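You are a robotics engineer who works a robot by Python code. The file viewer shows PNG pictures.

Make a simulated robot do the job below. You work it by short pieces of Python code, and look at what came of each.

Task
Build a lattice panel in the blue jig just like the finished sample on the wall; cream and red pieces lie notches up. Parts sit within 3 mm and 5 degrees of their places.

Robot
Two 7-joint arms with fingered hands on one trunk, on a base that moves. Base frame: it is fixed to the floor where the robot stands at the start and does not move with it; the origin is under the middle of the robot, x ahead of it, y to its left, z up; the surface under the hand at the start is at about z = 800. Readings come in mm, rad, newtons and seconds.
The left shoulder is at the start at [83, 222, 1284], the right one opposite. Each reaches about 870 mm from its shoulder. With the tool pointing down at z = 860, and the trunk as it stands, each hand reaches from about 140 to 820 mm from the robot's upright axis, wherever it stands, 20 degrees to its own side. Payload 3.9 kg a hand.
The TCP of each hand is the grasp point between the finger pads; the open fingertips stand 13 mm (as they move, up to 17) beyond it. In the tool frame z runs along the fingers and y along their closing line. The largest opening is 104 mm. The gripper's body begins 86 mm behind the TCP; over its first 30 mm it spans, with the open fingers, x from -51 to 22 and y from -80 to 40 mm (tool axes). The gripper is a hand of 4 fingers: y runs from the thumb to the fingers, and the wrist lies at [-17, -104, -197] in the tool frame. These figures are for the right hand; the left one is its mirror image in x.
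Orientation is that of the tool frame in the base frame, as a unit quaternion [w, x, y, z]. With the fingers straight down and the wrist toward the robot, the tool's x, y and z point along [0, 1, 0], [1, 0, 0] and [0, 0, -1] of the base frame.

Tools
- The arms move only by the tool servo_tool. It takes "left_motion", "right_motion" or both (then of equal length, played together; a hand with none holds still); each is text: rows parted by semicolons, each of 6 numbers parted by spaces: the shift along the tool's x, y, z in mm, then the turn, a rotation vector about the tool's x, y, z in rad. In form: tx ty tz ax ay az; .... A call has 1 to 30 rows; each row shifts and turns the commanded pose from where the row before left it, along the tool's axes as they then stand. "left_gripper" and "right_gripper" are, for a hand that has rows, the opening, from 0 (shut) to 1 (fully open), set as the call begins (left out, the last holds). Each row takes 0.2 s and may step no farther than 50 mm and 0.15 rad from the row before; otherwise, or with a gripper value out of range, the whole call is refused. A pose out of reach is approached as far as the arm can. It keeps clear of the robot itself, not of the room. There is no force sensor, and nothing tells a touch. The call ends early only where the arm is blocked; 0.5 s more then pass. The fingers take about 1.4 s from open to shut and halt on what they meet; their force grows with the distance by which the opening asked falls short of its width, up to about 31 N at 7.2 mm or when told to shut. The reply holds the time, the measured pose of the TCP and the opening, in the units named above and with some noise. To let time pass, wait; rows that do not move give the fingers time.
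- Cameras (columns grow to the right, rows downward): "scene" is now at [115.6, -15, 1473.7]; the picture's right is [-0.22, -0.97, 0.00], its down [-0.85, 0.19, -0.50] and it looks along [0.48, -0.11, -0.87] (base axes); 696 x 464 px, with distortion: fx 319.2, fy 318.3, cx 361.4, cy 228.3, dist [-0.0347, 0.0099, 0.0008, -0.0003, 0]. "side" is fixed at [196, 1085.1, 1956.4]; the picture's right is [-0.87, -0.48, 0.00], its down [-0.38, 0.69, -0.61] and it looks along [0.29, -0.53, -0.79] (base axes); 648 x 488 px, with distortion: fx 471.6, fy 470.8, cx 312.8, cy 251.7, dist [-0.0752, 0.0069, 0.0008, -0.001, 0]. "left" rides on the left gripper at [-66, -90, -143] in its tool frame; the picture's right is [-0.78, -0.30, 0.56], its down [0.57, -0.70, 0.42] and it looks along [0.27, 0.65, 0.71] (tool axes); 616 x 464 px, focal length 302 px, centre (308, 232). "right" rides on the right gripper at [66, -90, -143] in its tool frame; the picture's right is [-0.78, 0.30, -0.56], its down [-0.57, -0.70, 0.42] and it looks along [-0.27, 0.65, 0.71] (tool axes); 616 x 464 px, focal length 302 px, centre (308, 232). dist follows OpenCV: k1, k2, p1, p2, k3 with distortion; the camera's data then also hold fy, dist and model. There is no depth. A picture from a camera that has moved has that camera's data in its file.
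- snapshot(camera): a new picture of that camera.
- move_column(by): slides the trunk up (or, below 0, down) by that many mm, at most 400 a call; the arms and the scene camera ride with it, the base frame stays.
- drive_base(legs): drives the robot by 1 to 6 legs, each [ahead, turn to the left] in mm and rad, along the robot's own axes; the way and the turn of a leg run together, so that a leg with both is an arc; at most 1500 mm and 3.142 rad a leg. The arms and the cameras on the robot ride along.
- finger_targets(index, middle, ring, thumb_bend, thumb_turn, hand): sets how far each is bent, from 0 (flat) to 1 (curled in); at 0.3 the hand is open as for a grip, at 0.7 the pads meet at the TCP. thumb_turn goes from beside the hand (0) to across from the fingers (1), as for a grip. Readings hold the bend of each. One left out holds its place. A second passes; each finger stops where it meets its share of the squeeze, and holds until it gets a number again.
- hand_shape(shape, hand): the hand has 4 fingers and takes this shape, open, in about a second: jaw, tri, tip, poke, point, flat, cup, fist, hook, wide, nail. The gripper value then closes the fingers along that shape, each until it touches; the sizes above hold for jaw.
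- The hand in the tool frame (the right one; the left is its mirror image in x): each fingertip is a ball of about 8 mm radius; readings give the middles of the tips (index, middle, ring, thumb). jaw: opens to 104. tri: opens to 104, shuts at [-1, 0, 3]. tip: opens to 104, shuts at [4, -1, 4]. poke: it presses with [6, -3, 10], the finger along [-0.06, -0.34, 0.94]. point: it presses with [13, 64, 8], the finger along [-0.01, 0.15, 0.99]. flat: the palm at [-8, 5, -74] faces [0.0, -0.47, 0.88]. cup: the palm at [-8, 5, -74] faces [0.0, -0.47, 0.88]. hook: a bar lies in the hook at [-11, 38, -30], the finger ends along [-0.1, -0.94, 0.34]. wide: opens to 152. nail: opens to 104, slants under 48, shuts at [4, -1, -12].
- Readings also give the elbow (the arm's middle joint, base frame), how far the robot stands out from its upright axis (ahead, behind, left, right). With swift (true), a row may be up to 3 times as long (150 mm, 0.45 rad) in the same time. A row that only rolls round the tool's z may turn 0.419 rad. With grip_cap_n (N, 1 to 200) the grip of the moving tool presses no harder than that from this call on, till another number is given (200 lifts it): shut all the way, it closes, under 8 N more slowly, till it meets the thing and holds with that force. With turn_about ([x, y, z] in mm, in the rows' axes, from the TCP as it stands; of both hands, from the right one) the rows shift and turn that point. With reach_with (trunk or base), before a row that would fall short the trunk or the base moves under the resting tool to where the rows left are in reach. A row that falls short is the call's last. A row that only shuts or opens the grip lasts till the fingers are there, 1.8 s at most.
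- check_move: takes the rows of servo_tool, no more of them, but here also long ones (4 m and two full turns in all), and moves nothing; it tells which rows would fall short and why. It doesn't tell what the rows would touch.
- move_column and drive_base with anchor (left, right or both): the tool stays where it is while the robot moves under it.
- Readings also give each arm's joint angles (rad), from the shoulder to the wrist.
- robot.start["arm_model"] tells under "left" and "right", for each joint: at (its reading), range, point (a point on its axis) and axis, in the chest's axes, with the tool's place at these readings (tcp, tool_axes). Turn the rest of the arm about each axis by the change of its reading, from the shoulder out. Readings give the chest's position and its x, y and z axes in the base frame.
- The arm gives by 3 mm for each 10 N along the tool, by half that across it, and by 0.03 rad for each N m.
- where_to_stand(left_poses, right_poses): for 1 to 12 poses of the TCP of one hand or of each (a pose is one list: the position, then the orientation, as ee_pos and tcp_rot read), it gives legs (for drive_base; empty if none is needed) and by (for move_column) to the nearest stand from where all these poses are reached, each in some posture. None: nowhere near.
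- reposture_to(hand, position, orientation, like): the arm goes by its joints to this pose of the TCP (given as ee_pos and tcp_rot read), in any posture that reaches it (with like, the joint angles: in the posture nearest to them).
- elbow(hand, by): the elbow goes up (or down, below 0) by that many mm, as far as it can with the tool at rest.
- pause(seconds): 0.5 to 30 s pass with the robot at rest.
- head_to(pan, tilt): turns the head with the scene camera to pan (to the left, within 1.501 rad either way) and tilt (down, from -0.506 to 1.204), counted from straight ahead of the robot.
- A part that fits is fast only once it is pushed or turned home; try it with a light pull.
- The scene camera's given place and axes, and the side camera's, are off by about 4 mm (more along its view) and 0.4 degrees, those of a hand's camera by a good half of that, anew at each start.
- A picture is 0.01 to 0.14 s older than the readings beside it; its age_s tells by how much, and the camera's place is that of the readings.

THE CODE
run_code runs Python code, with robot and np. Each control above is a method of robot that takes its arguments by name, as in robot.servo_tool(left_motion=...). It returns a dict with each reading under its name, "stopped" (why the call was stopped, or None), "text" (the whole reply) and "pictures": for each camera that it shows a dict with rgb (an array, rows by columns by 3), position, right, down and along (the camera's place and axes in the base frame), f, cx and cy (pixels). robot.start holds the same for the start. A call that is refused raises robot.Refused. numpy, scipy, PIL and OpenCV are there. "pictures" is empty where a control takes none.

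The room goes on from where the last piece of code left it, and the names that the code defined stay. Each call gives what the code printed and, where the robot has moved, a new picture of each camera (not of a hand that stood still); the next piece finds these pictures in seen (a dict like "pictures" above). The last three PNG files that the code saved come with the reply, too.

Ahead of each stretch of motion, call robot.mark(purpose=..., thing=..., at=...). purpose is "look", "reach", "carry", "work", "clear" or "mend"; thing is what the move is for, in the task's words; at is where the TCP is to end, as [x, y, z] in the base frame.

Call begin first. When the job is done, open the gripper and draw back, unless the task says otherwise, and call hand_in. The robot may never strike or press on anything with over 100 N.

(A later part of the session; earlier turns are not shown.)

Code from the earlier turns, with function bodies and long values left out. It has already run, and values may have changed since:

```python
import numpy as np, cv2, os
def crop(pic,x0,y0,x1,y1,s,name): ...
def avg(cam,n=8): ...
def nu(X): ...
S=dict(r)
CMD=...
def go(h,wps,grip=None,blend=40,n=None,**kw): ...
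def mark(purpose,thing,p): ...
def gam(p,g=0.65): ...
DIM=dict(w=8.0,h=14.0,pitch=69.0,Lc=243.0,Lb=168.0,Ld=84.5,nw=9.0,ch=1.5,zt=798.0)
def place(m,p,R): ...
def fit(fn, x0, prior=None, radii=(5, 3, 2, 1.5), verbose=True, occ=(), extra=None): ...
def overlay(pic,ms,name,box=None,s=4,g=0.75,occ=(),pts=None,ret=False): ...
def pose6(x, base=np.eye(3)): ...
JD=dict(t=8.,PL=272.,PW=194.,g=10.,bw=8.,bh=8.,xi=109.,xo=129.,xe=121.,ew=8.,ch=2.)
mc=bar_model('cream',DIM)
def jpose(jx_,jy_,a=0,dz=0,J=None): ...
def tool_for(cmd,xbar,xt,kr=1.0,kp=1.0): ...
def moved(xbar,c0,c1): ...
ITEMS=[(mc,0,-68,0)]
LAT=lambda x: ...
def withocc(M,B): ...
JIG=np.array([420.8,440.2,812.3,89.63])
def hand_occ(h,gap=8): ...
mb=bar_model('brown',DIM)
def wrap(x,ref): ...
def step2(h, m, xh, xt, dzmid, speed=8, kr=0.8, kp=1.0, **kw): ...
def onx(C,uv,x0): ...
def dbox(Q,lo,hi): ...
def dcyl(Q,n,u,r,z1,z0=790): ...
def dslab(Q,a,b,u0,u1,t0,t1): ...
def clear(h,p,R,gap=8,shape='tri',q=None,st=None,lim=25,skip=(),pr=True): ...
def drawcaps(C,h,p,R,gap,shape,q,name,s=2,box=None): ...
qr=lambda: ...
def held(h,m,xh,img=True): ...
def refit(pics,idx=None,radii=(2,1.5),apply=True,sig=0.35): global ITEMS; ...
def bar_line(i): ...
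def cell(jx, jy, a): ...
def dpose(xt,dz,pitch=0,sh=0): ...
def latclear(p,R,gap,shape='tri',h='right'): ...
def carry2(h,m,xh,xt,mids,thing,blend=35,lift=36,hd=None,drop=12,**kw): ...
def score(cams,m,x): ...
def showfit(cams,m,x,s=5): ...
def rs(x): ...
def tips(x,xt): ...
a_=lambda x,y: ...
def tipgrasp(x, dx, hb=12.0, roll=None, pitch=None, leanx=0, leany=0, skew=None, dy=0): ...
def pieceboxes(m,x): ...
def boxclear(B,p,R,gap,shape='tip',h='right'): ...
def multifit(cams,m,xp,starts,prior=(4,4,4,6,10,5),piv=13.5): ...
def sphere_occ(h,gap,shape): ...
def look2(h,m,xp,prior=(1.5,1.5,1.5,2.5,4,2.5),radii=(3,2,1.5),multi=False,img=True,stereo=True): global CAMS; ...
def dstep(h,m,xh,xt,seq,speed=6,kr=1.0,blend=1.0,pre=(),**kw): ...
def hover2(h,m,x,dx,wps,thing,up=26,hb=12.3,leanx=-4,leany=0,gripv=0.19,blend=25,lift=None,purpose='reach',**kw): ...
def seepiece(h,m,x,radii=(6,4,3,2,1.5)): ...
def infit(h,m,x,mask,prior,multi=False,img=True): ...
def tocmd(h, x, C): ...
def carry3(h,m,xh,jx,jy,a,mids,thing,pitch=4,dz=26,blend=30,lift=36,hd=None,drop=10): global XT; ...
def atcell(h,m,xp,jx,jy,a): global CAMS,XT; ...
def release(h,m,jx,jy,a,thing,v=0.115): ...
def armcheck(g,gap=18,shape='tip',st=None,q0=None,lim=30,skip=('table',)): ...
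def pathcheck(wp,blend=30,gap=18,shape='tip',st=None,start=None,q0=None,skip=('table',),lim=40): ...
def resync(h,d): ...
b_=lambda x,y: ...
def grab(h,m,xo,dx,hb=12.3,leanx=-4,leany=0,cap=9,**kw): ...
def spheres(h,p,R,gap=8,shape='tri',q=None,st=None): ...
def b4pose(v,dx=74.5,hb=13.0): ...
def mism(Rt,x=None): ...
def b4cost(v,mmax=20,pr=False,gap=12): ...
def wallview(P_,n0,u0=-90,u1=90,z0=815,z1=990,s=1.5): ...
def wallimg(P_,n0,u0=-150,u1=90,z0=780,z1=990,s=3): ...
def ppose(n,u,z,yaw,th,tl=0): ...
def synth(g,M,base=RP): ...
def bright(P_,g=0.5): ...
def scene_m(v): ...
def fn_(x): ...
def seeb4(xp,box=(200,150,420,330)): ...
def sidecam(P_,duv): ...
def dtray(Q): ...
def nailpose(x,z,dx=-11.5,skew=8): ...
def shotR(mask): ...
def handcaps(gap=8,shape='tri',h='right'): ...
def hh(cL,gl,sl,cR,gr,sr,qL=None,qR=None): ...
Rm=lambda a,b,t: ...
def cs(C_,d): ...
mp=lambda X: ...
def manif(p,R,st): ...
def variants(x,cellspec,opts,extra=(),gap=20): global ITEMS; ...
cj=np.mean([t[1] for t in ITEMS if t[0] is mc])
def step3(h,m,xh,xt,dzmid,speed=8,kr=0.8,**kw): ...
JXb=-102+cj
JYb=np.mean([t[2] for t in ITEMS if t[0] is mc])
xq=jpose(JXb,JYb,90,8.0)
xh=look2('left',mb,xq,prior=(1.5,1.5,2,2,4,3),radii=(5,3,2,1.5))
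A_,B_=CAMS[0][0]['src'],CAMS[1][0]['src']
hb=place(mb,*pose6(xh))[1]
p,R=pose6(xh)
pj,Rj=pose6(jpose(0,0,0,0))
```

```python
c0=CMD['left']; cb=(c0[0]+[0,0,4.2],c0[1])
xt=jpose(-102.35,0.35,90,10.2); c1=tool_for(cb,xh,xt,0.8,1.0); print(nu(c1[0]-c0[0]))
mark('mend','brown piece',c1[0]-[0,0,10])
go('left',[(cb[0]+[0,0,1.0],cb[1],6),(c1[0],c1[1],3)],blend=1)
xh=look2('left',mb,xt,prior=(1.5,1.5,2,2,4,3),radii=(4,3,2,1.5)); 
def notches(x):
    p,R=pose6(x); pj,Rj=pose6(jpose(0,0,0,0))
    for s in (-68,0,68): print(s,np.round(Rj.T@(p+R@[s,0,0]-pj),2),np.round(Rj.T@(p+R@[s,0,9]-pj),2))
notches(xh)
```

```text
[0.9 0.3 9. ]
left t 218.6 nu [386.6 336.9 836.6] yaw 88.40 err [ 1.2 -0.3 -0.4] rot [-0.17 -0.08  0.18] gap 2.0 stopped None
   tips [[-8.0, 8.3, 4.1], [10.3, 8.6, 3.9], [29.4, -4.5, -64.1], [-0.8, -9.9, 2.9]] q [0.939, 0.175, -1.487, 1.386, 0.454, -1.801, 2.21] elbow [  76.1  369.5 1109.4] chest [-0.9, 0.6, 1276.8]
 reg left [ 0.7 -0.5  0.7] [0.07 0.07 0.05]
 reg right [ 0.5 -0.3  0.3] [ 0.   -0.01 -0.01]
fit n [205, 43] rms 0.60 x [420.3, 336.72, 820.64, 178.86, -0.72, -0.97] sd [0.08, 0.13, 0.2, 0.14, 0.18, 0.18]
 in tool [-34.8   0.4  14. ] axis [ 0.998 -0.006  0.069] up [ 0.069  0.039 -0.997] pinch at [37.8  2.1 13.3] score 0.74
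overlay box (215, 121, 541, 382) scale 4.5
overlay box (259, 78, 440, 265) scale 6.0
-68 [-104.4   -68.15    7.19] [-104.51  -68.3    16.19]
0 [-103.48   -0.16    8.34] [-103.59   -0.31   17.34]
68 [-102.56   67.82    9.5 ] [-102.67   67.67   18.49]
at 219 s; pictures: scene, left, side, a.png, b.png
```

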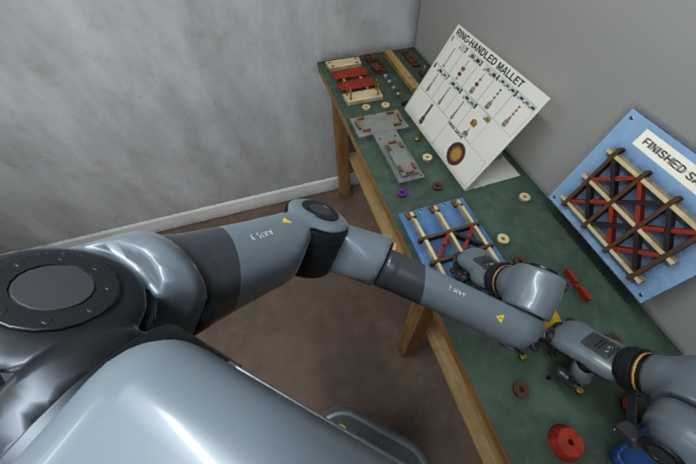

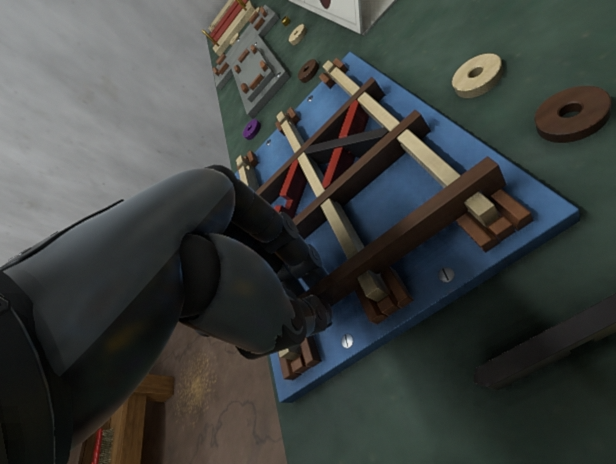

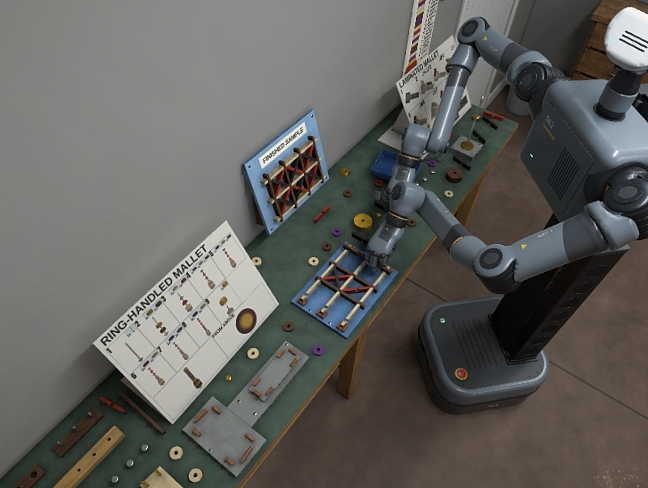

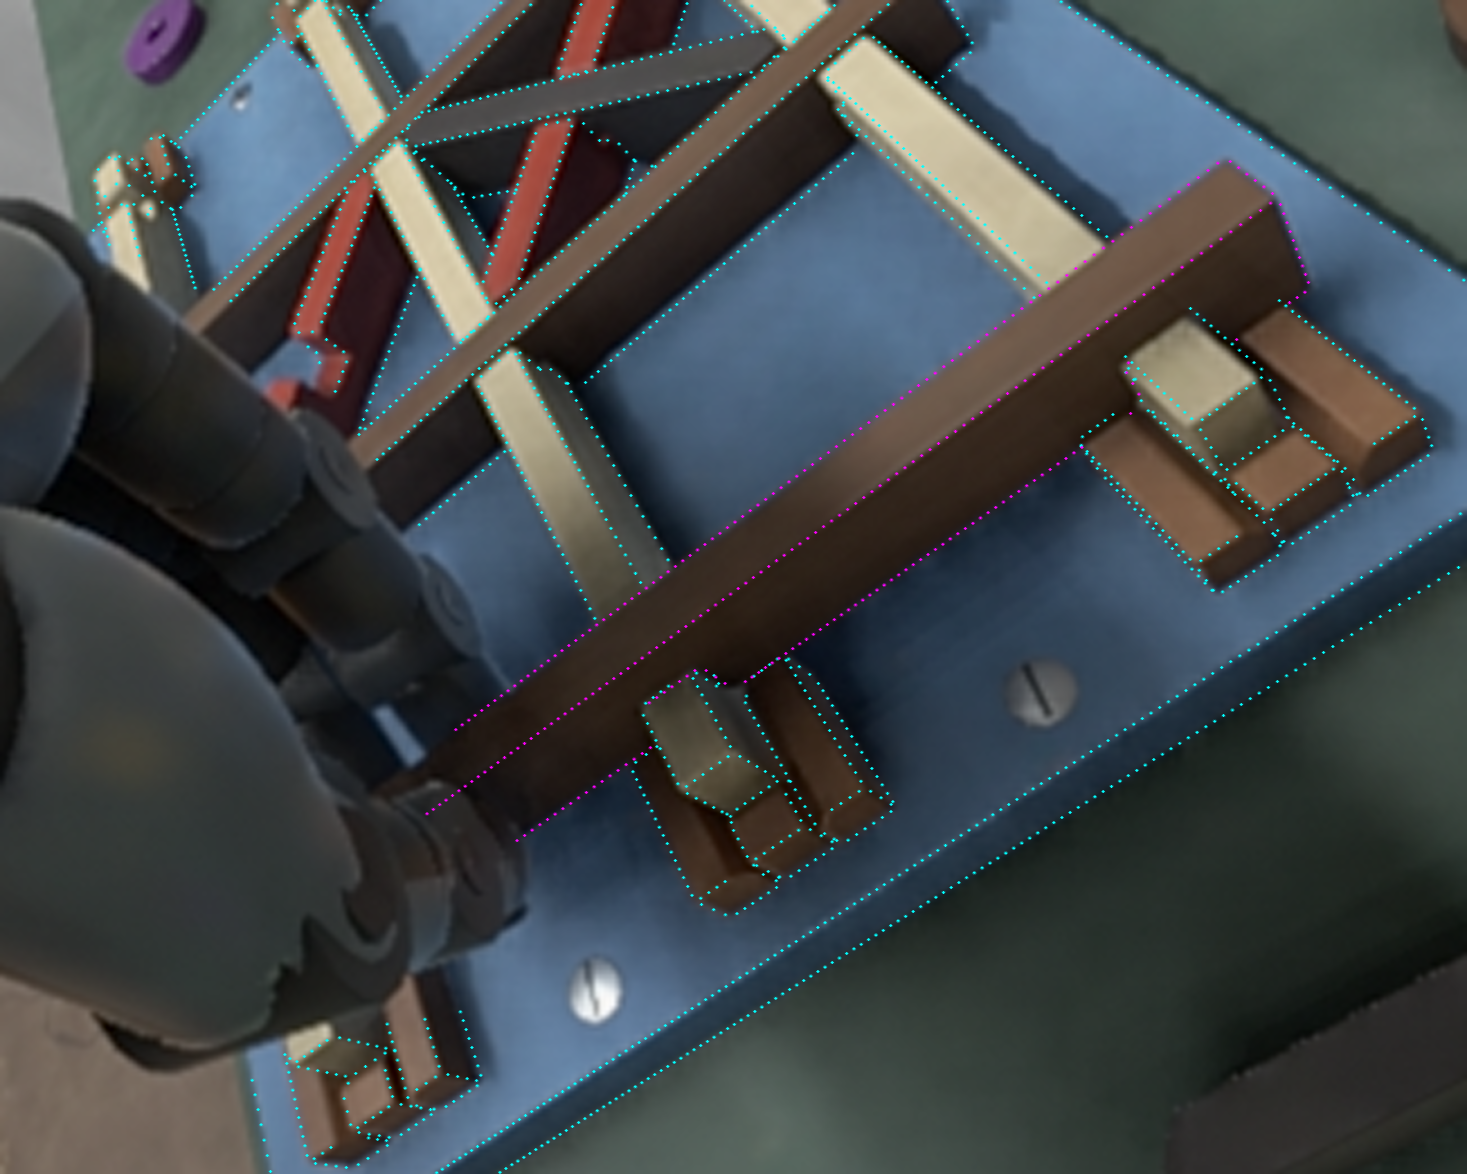

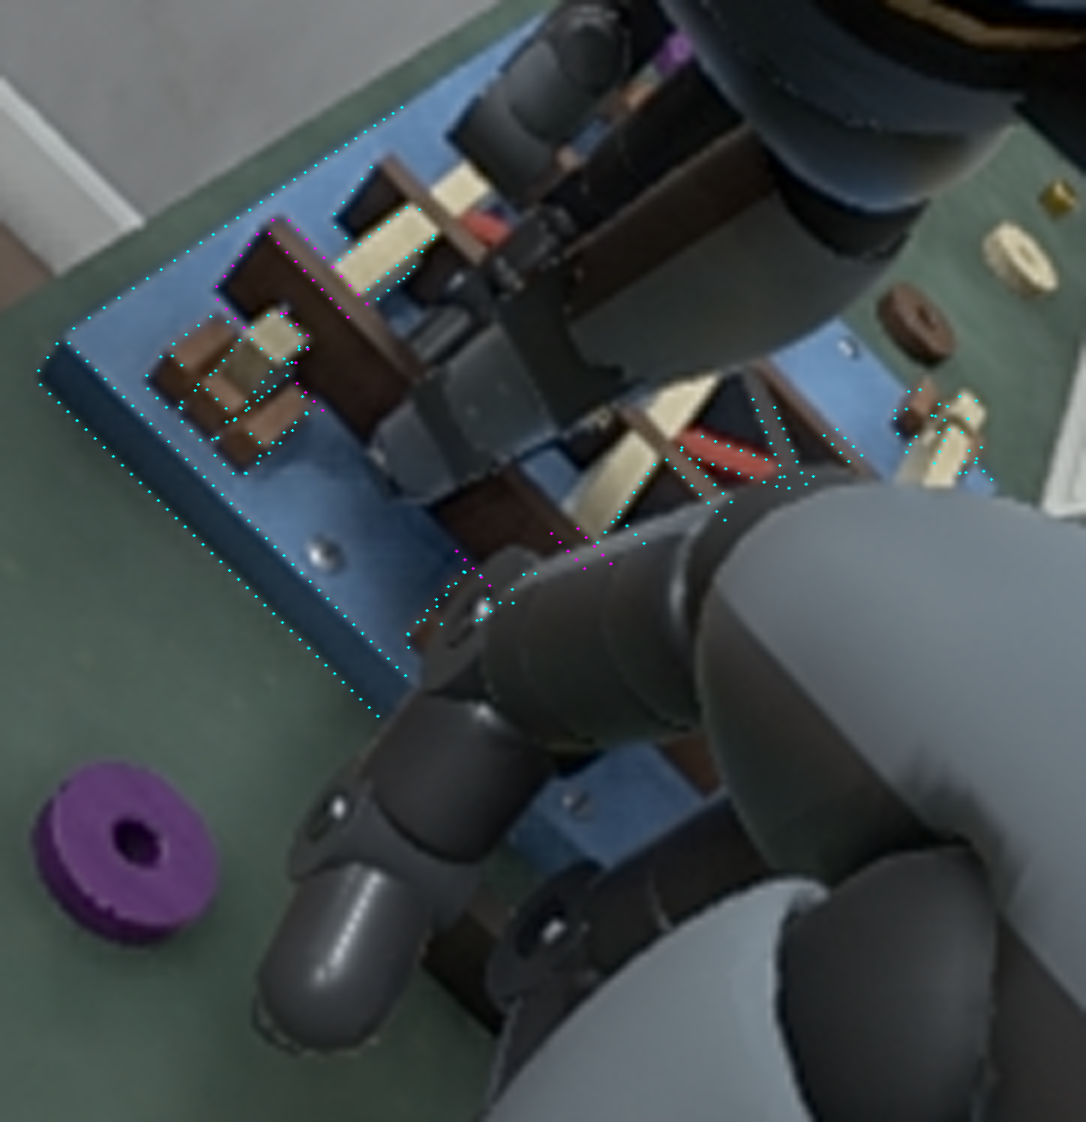

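```python
P1=avg('left',12); P1['S']=dict(S); P1['hand']='left'; P1['cmd']=CMD['left']
crop(gam(P1,0.5),425,145,545,270,11,'a.png'); crop(gam(P1,0.4),300,220,420,335,11,'b.png')
P2=avg('right',12); crop(gam(P2,0.5),275,100,355,180,14,'c.png')
```

```text
at 219 s; pictures: a.png, b.png, c.png
```

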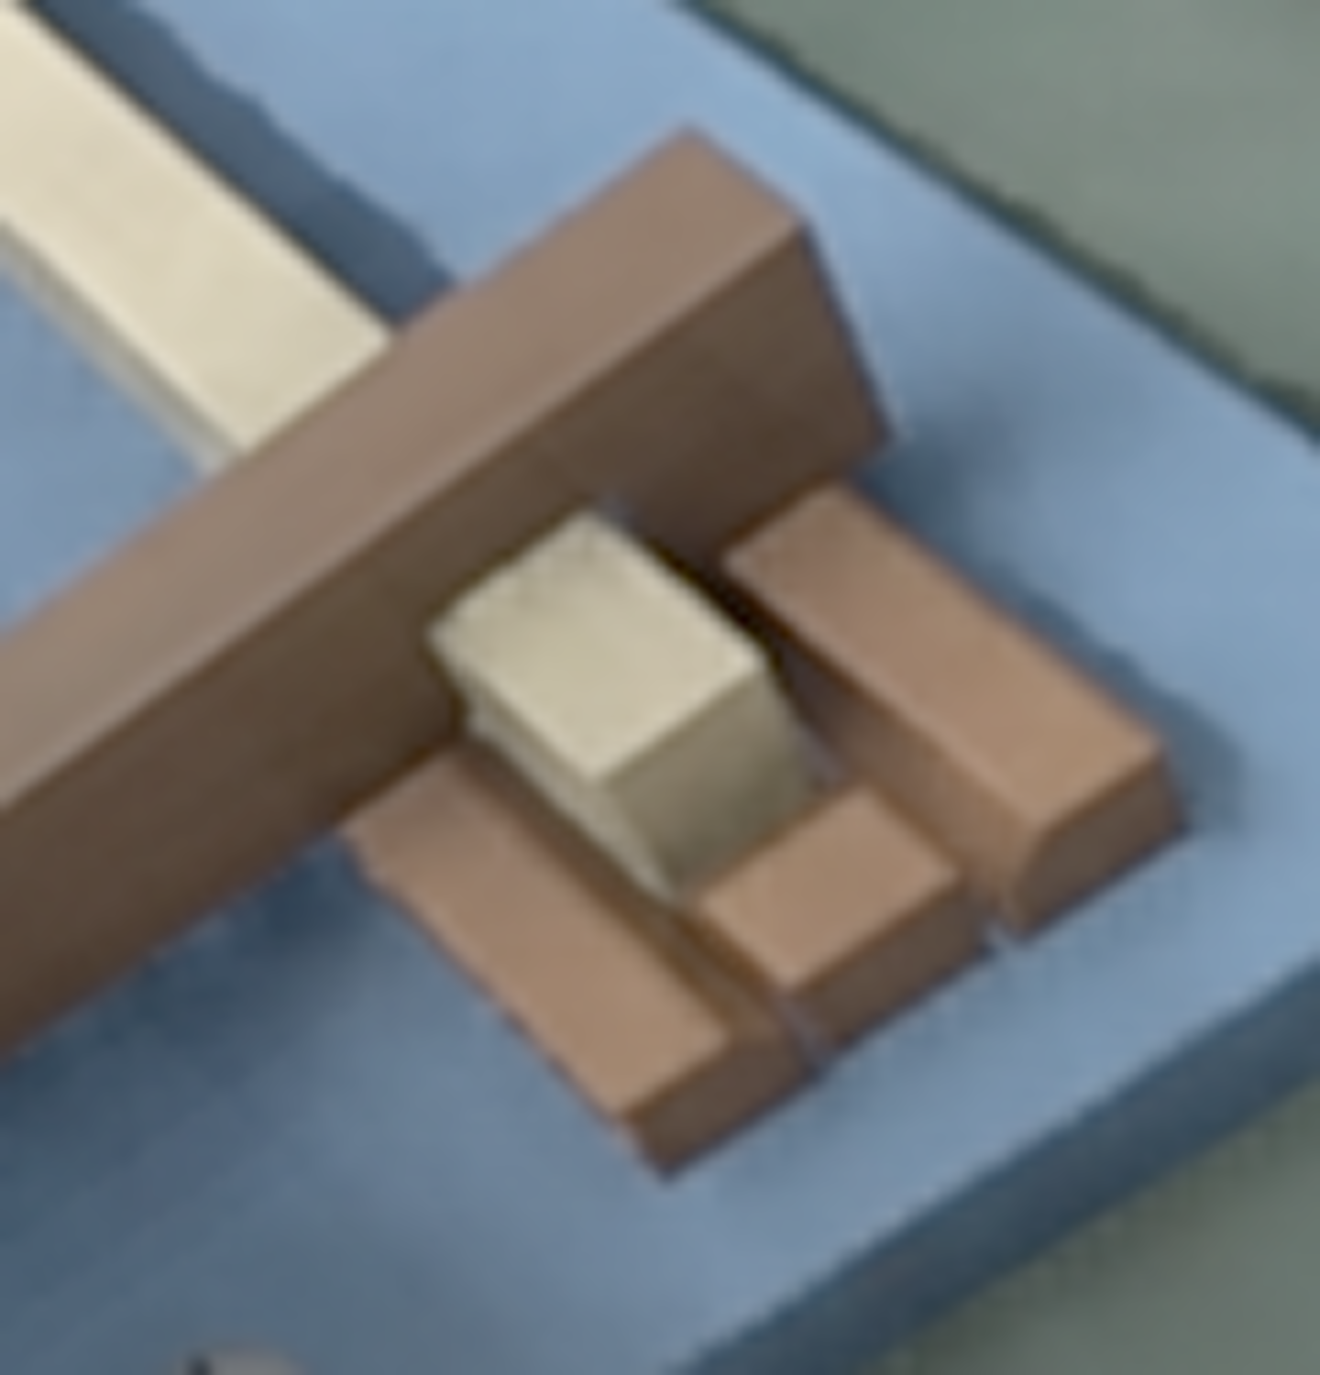

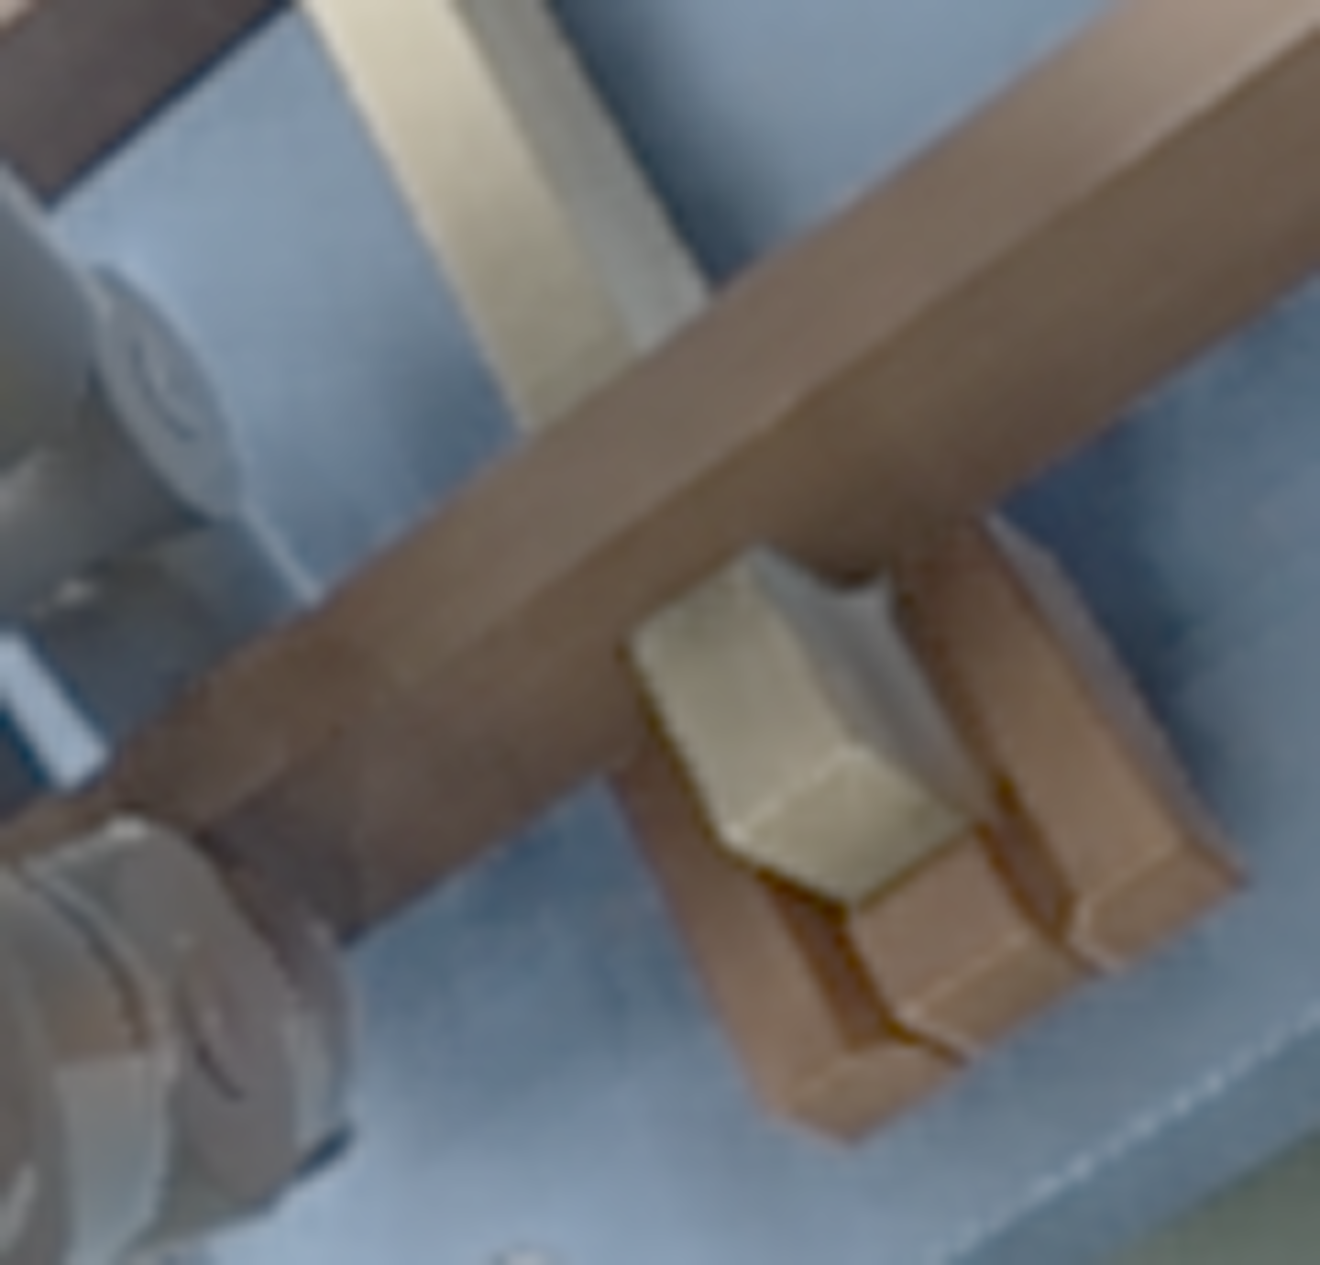

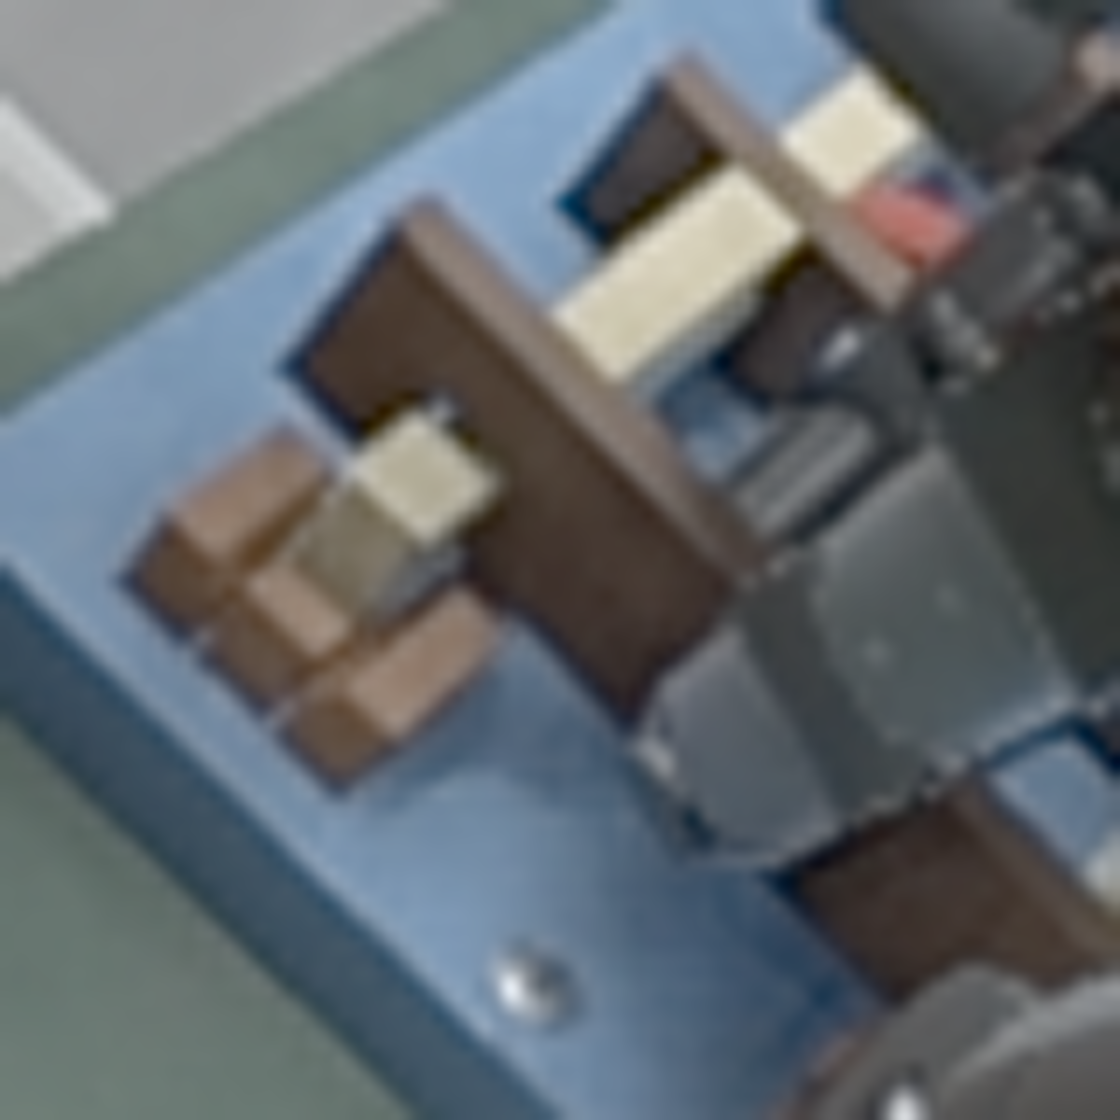

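```python
cams=CAMS; lb=LAT(JIG)[1]
def xfrom(jn,hn,jf,hf,jy,roll):
    x=jpose((jn+jf)/2,jy,90,(hn+hf)/2); x[3]+=-np.degrees(np.arctan2(jn-jf,136)); x[5]=np.degrees(np.arctan2(hf-hn,136)); x[4]=roll; return x
notches(xfrom(-102.56,9.5,-104.4,7.2,-0.16,-0.7))
for hf in (5,7,8,9,10):
    z_=fit(lambda z:[(C,withocc(place(mb,*pose6(xfrom(z[0],z[1],z[2],hf,z[3],z[4]))),oc+lb)) for C,oc in cams],[-102.56,9.5,-104.4-(hf-7.2)*0.6,-0.16,-0.7],prior=[1,1,1,1,2],radii=(2,1.5))
    print(hf,np.round(z_,2),np.round(score([(C,oc+lb) for C,oc in cams],mb,xfrom(z_[0],z_[1],z_[2],hf,z_[3],z_[4])),3))
    if hf==9: x9=xfrom(z_[0],z_[1],z_[2],hf,z_[3],z_[4])
M=place(mb,*pose6(x9)); overlay(cams[0][0],[withocc(LAT(JIG),M[1]),withocc(M,lb)],'a.png',box=(425,145,545,270),s=11,g=0.5)
M=place(mb,*pose6(xh)); overlay(cams[0][0],[withocc(LAT(JIG),M[1]),withocc(M,lb)],'b.png',box=(425,145,545,270),s=11,g=0.5)
```

```text
-68 [-104.4   -68.14    7.2 ] [-104.51  -68.29   16.2 ]
0 [-103.48   -0.16    8.35] [-103.59   -0.31   17.35]
68 [-102.56   67.82    9.5 ] [-102.67   67.67   18.5 ]
fit n [199, 44] rms 0.56 x [-102.69, 9.4, -102.99, -0.67, -0.29] sd [0.17, 0.19, 0.06, 0.05, 0.17]
5 [-102.69    9.4  -102.99   -0.67   -0.29] [  0.737 211.543]
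fit n [205, 43] rms 0.59 x [-102.6, 9.5, -104.27, -0.2, -0.67] sd [0.17, 0.19, 0.05, 0.05, 0.16]
7 [-102.6     9.5  -104.27   -0.2    -0.67] [  0.733 211.824]
fit n [206, 49] rms 0.62 x [-102.5, 9.47, -104.91, -0.02, -0.84] sd [0.16, 0.18, 0.06, 0.04, 0.16]
8 [-102.5     9.47 -104.91   -0.02   -0.84] [  0.735 215.241]
fit n [213, 49] rms 0.66 x [-102.47, 9.5, -105.51, 0.14, -1.07] sd [0.16, 0.18, 0.05, 0.04, 0.16]
9 [-102.47    9.5  -105.51    0.14   -1.07] [  0.706 214.065]
fit n [222, 52] rms 0.71 x [-102.5, 9.54, -106.09, 0.3, -1.3] sd [0.16, 0.18, 0.04, 0.04, 0.14]
10 [-102.5     9.54 -106.09    0.3    -1.3 ] [  0.684 213.492]
overlay box (425, 145, 545, 270) scale 9.5
overlay box (425, 145, 545, 270) scale 9.5
at 219 s; pictures: a.png, b.png
```

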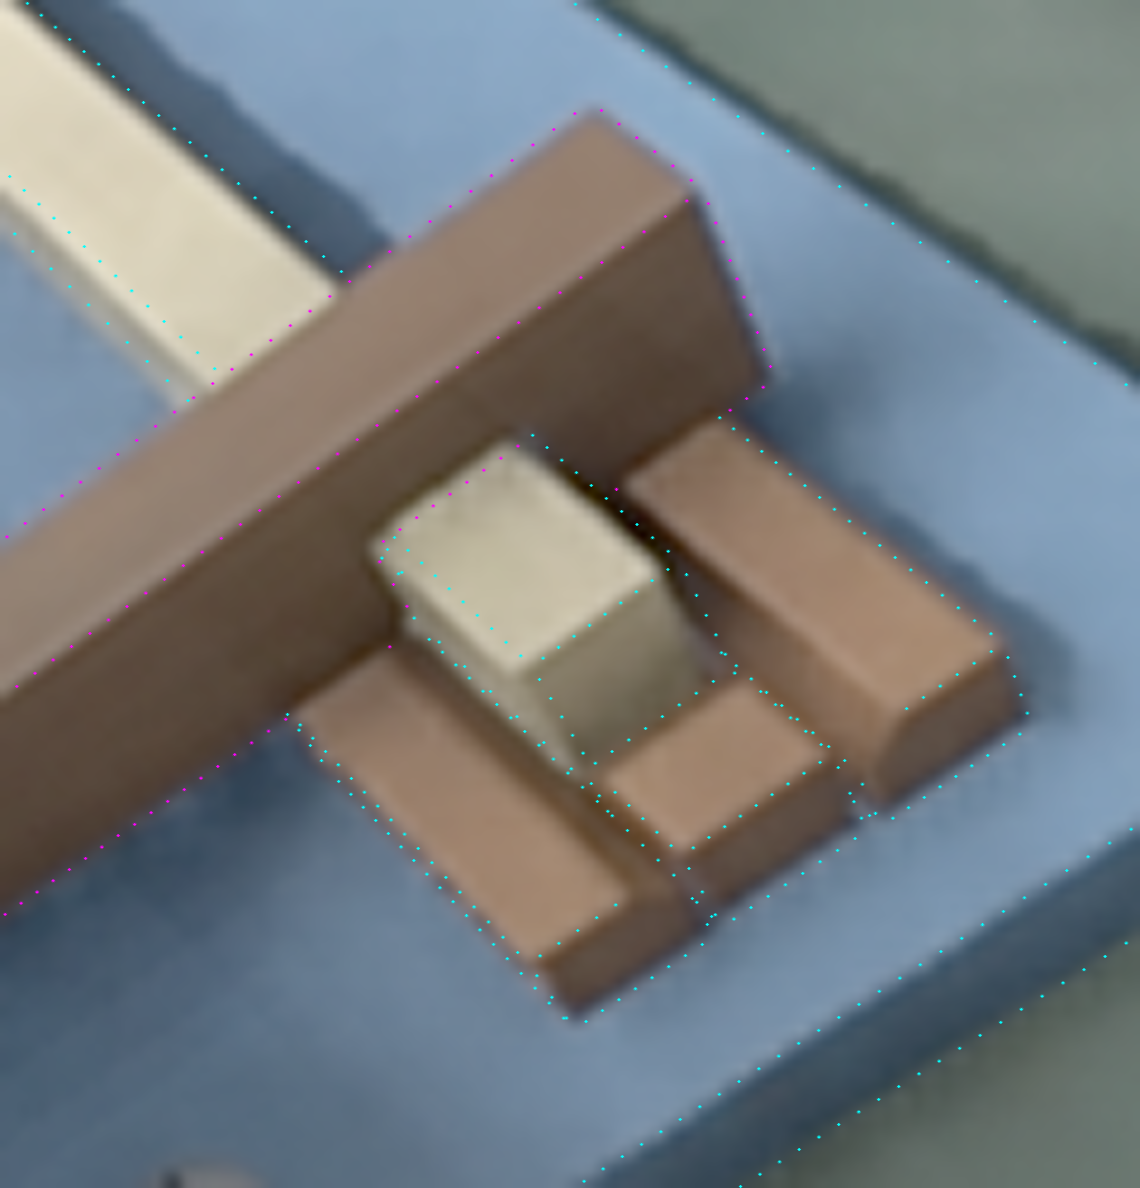

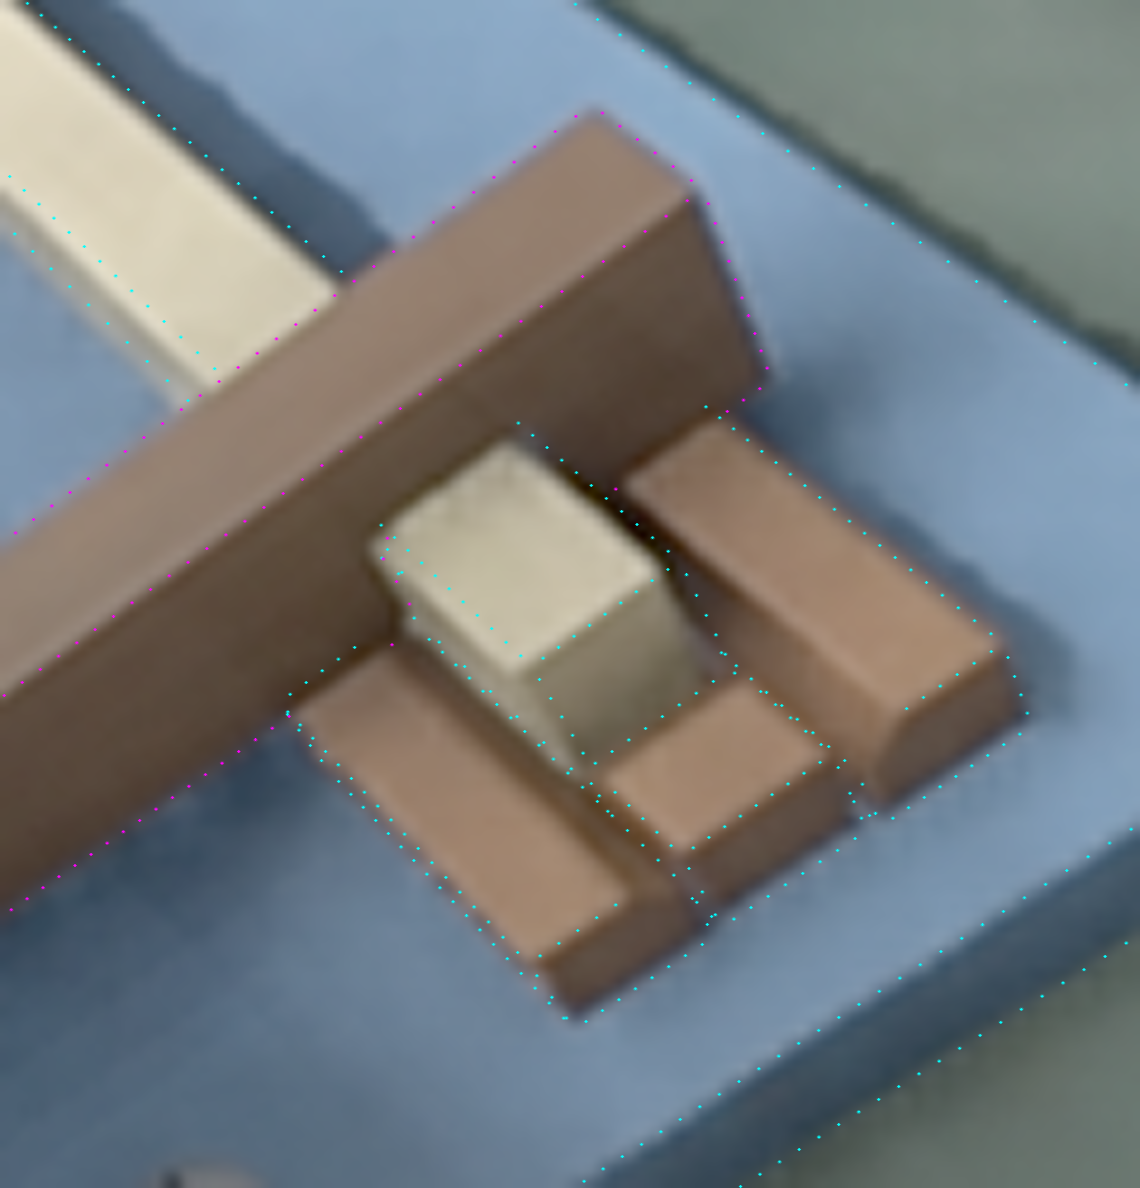

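```python
x9=xfrom(-102.5,9.5,-105.3,9.0,0.1,-1.0)
c0=CMD['left']; xt=jpose(-102.35,0.3,90,9.8); c1=tool_for(c0,x9,xt,0.5,1.0); print(nu(c1[0]-c0[0]))
go('left',[(c1[0],c1[1],2)],n=2)
xh=look2('left',mb,xt,prior=(1,1,1,1,3,0.3),radii=(4,3,2,1.5),img=False); notches(xh)
cams=CAMS
for hf in (8,9,10,11):
    z_=fit(lambda z:[(C,withocc(place(mb,*pose6(xfrom(z[0],z[1],z[2],hf,z[3],z[4]))),oc+lb)) for C,oc in cams],[-102.4,9.8,-102.4-(hf-9.8)*0.6,0.3,-0.5],prior=[1,1,1,1,2],radii=(3,2,1.5),verbose=False)
    print(hf,np.round(z_,2),np.round(score([(C,oc+lb) for C,oc in cams],mb,xfrom(z_[0],z_[1],z_[2],hf,z_[3],z_[4])),3))
M=place(mb,*pose6(xh)); overlay(cams[0][0],[withocc(LAT(JIG),M[1]),withocc(M,lb)],'a.png',box=(425,145,545,270),s=11,g=0.5)
overlay(cams[0][0],[withocc(LAT(JIG),M[1]),withocc(M,lb)],'b.png',box=(300,220,420,335),s=11,g=0.4)
```

```text
[-0.3  1.   0.4]
left t 219.5 nu [386.3 337.2 838.4] yaw 89.45 err [ 1.1 -1.   1. ] rot [-0.16  0.18  0.05] gap 1.8 stopped None
   tips [[-8.0, 8.3, 4.1], [10.3, 8.6, 3.9], [29.4, -4.5, -64.1], [-0.8, -9.9, 2.9]] q [0.935, 0.175, -1.475, 1.382, 0.461, -1.806, 2.211] elbow [  76.1  369.5 1109.4] chest [-0.9, 0.5, 1276.8]
 reg left [ 0.7 -0.1  0.7] [0.04 0.08 0.03]
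 reg right [ 0.4 -0.4  0.4] [ 0.   -0.01 -0.01]
fit n [214, 51] rms 0.73 x [419.02, 338.07, 821.34, 179.5, -0.62, -1.87] sd [0.06, 0.1, 0.15, 0.1, 0.17, 0.14]
 in tool [-34.2  -0.2  14.1] axis [0.999 0.001 0.055] up [ 0.054  0.033 -0.998] pinch at [37.3  1.7 12.8] score 0.71
-68 [-102.28  -66.84    6.82] [-102.38  -67.14   15.82]
0 [-102.13    1.12    9.04] [-102.23    0.83   18.03]
68 [-101.99   69.08   11.25] [-102.08   68.79   20.24]
8 [-102.18   11.54 -102.92    1.33   -0.97] [  0.669 206.681]
9 [-102.24   11.67 -103.5     1.52   -1.15] [  0.628 195.26 ]
10 [-102.24   11.74 -104.07    1.71   -1.38] [  0.607 188.785]
11 [-102.25   11.73 -104.72    0.27   -1.5 ] [  0.569 181.62 ]
overlay box (425, 145, 545, 270) scale 9.5
overlay box (300, 220, 420, 335) scale 10.0
at 220 s; pictures: scene, side, a.png, b.png
```

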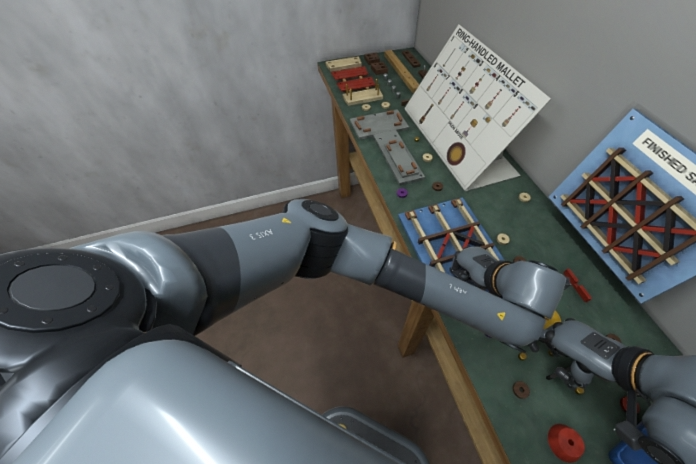

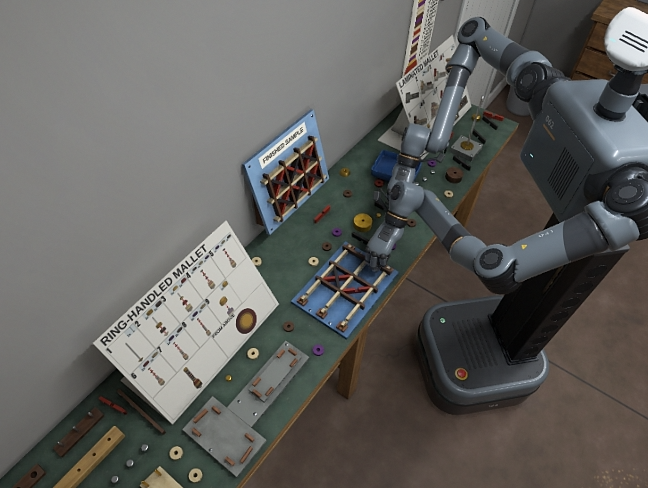

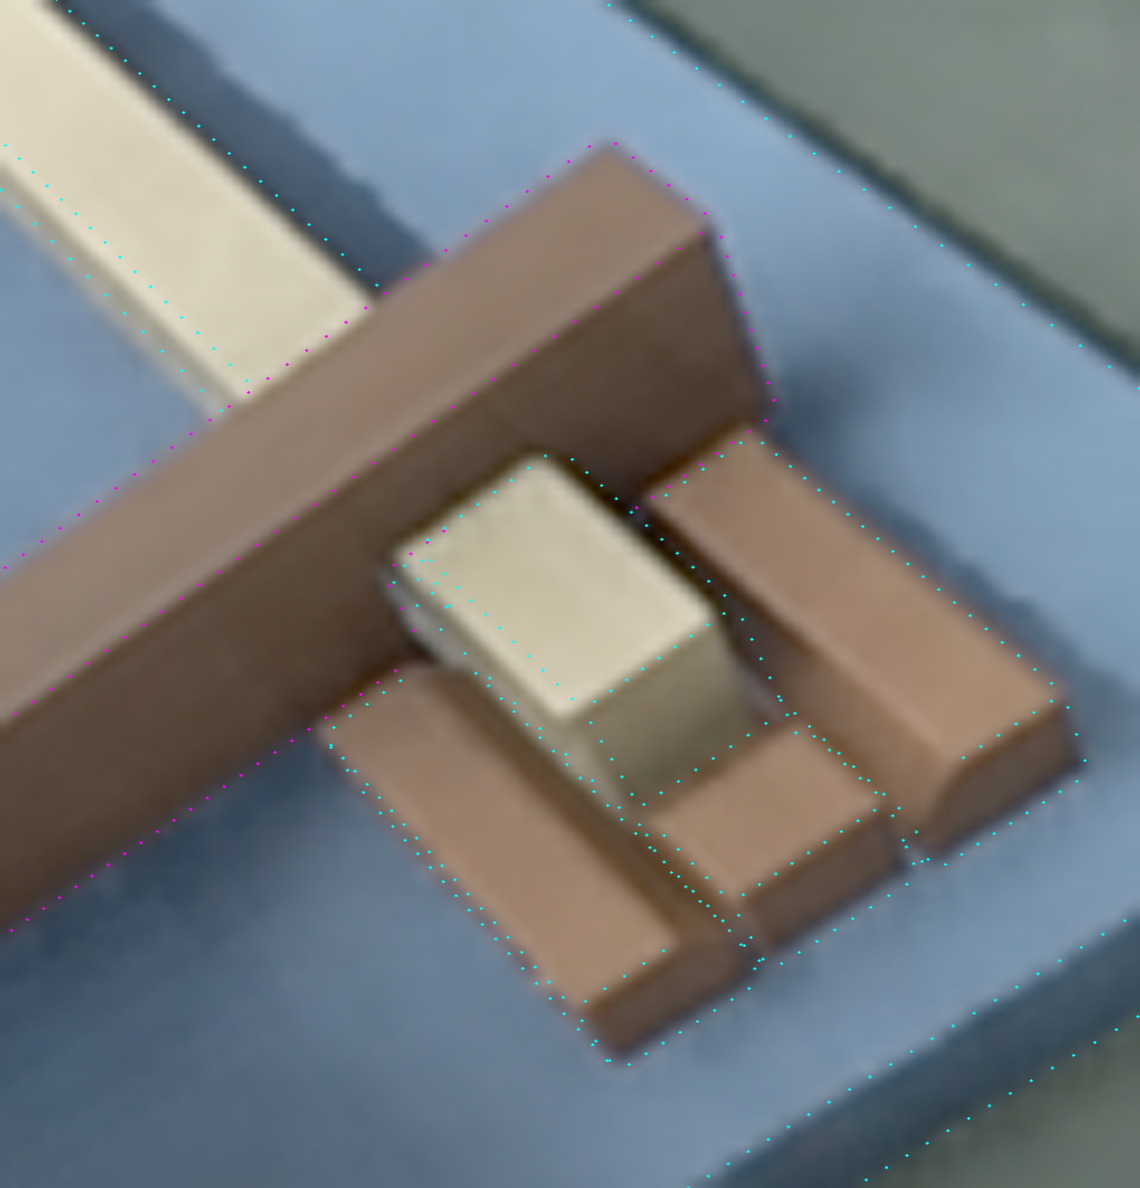

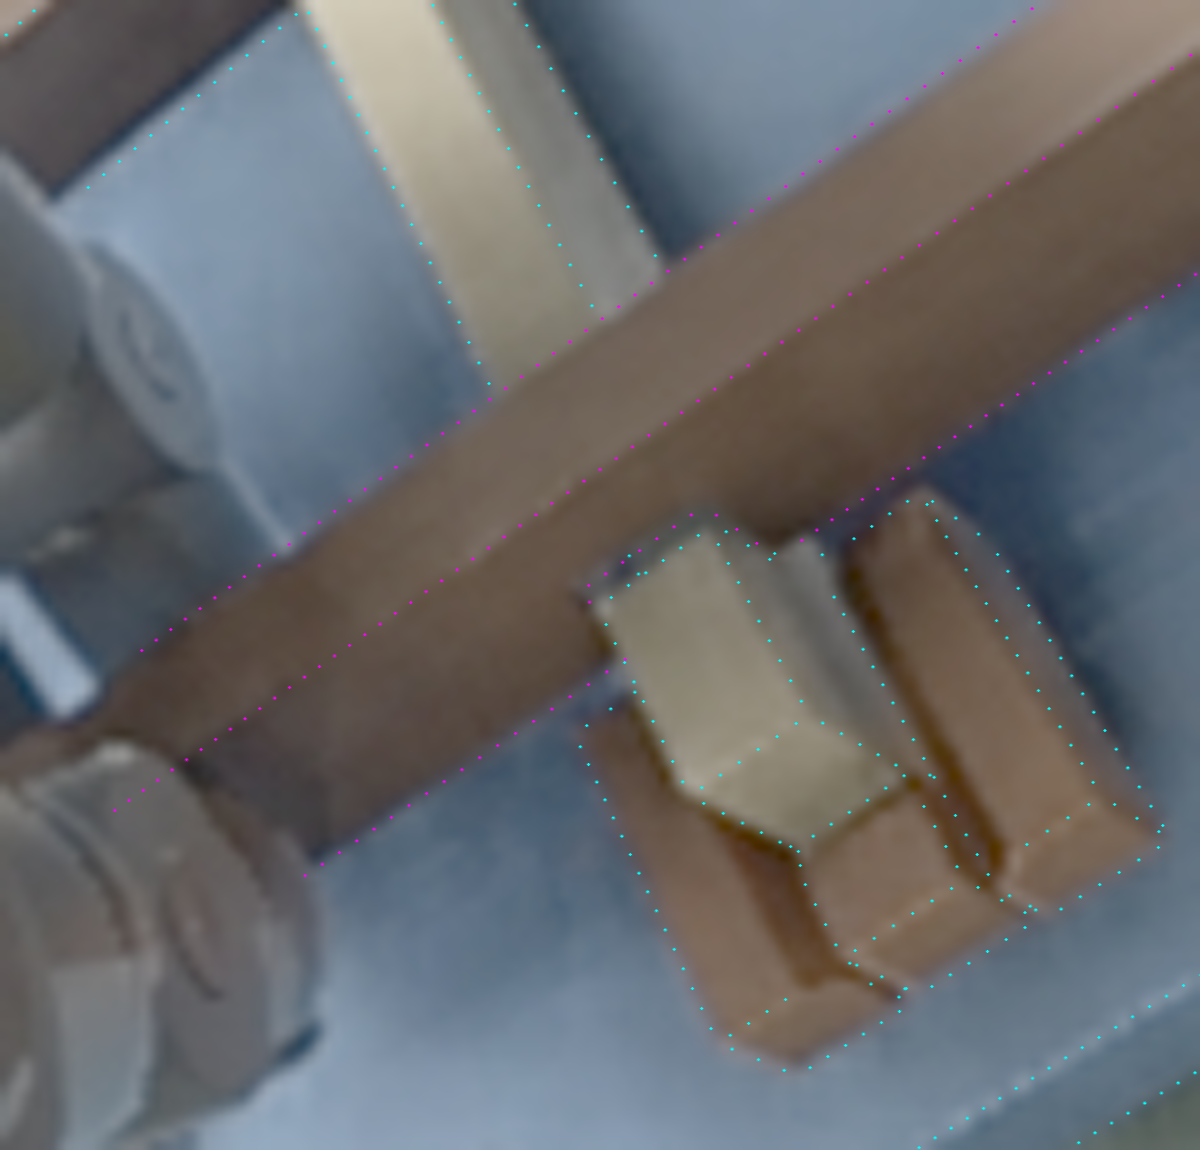

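```python
x0_=xfrom(-102.05,11.3,-102.5,7.2,1.1,-0.7)
c0=CMD['left']; ca=tool_for(c0,x0_,xfrom(-102.25,10.3,-102.4,7.5,0.45,-0.3),1,1); xt=xfrom(-102.3,6.0,-102.35,5.5,0.45,0); c1=tool_for(c0,x0_,xt,1,1); print(nu(c1[0]-c0[0]))
mark('work','brown piece',c1[0]-[0,0,5.5])
go('left',[(ca[0],ca[1],1.2),(c1[0],c1[1],2)],blend=0.3)
xh=look2('left',mb,xt,prior=(1,1,1.5,0.3,3,1.5),radii=(4,3,2,1.5)); notches(xh)
```

```text
[ 0.2  0.  -4.4]
left t 220.6 nu [385.6 339.8 834.5] yaw 89.85 err [0.2 1.6 1.5] rot [0.08 0.13 0.21] gap 1.8 stopped None
   tips [[-8.0, 8.3, 4.1], [10.3, 8.6, 3.9], [29.4, -4.5, -64.1], [-0.8, -9.9, 2.9]] q [0.922, 0.188, -1.475, 1.395, 0.443, -1.784, 2.231] elbow [  71.1  372.8 1103.8] chest [-1.1, 0.6, 1276.8]
 reg left [0.3 0.1 0.7] [0.09 0.06 0.05]
 reg right [ 0.4 -0.5  0.6] [ 0.01 -0.01 -0.01]
fit n [215, 37] rms 0.55 x [419.44, 339.39, 817.01, 180.08, 0.11, -1.6] sd [0.08, 0.12, 0.19, 0.11, 0.17, 0.16]
 in tool [-34.5   0.2  15.2] axis [ 0.999 -0.004  0.032] up [ 0.032  0.035 -0.999] pinch at [37.9  1.9 13. ] score 0.76
overlay box (213, 126, 542, 383) scale 4.5
overlay box (257, 79, 437, 264) scale 6.0
-68 [-100.28  -67.27    2.82] [-100.26  -67.52   11.81]
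0 [-100.81    0.71    4.71] [-100.79    0.46   13.71]
68 [-101.35   68.68    6.6 ] [-101.33   68.43   15.6 ]
at 221 s; pictures: scene, left, side, a.png, b.png
```

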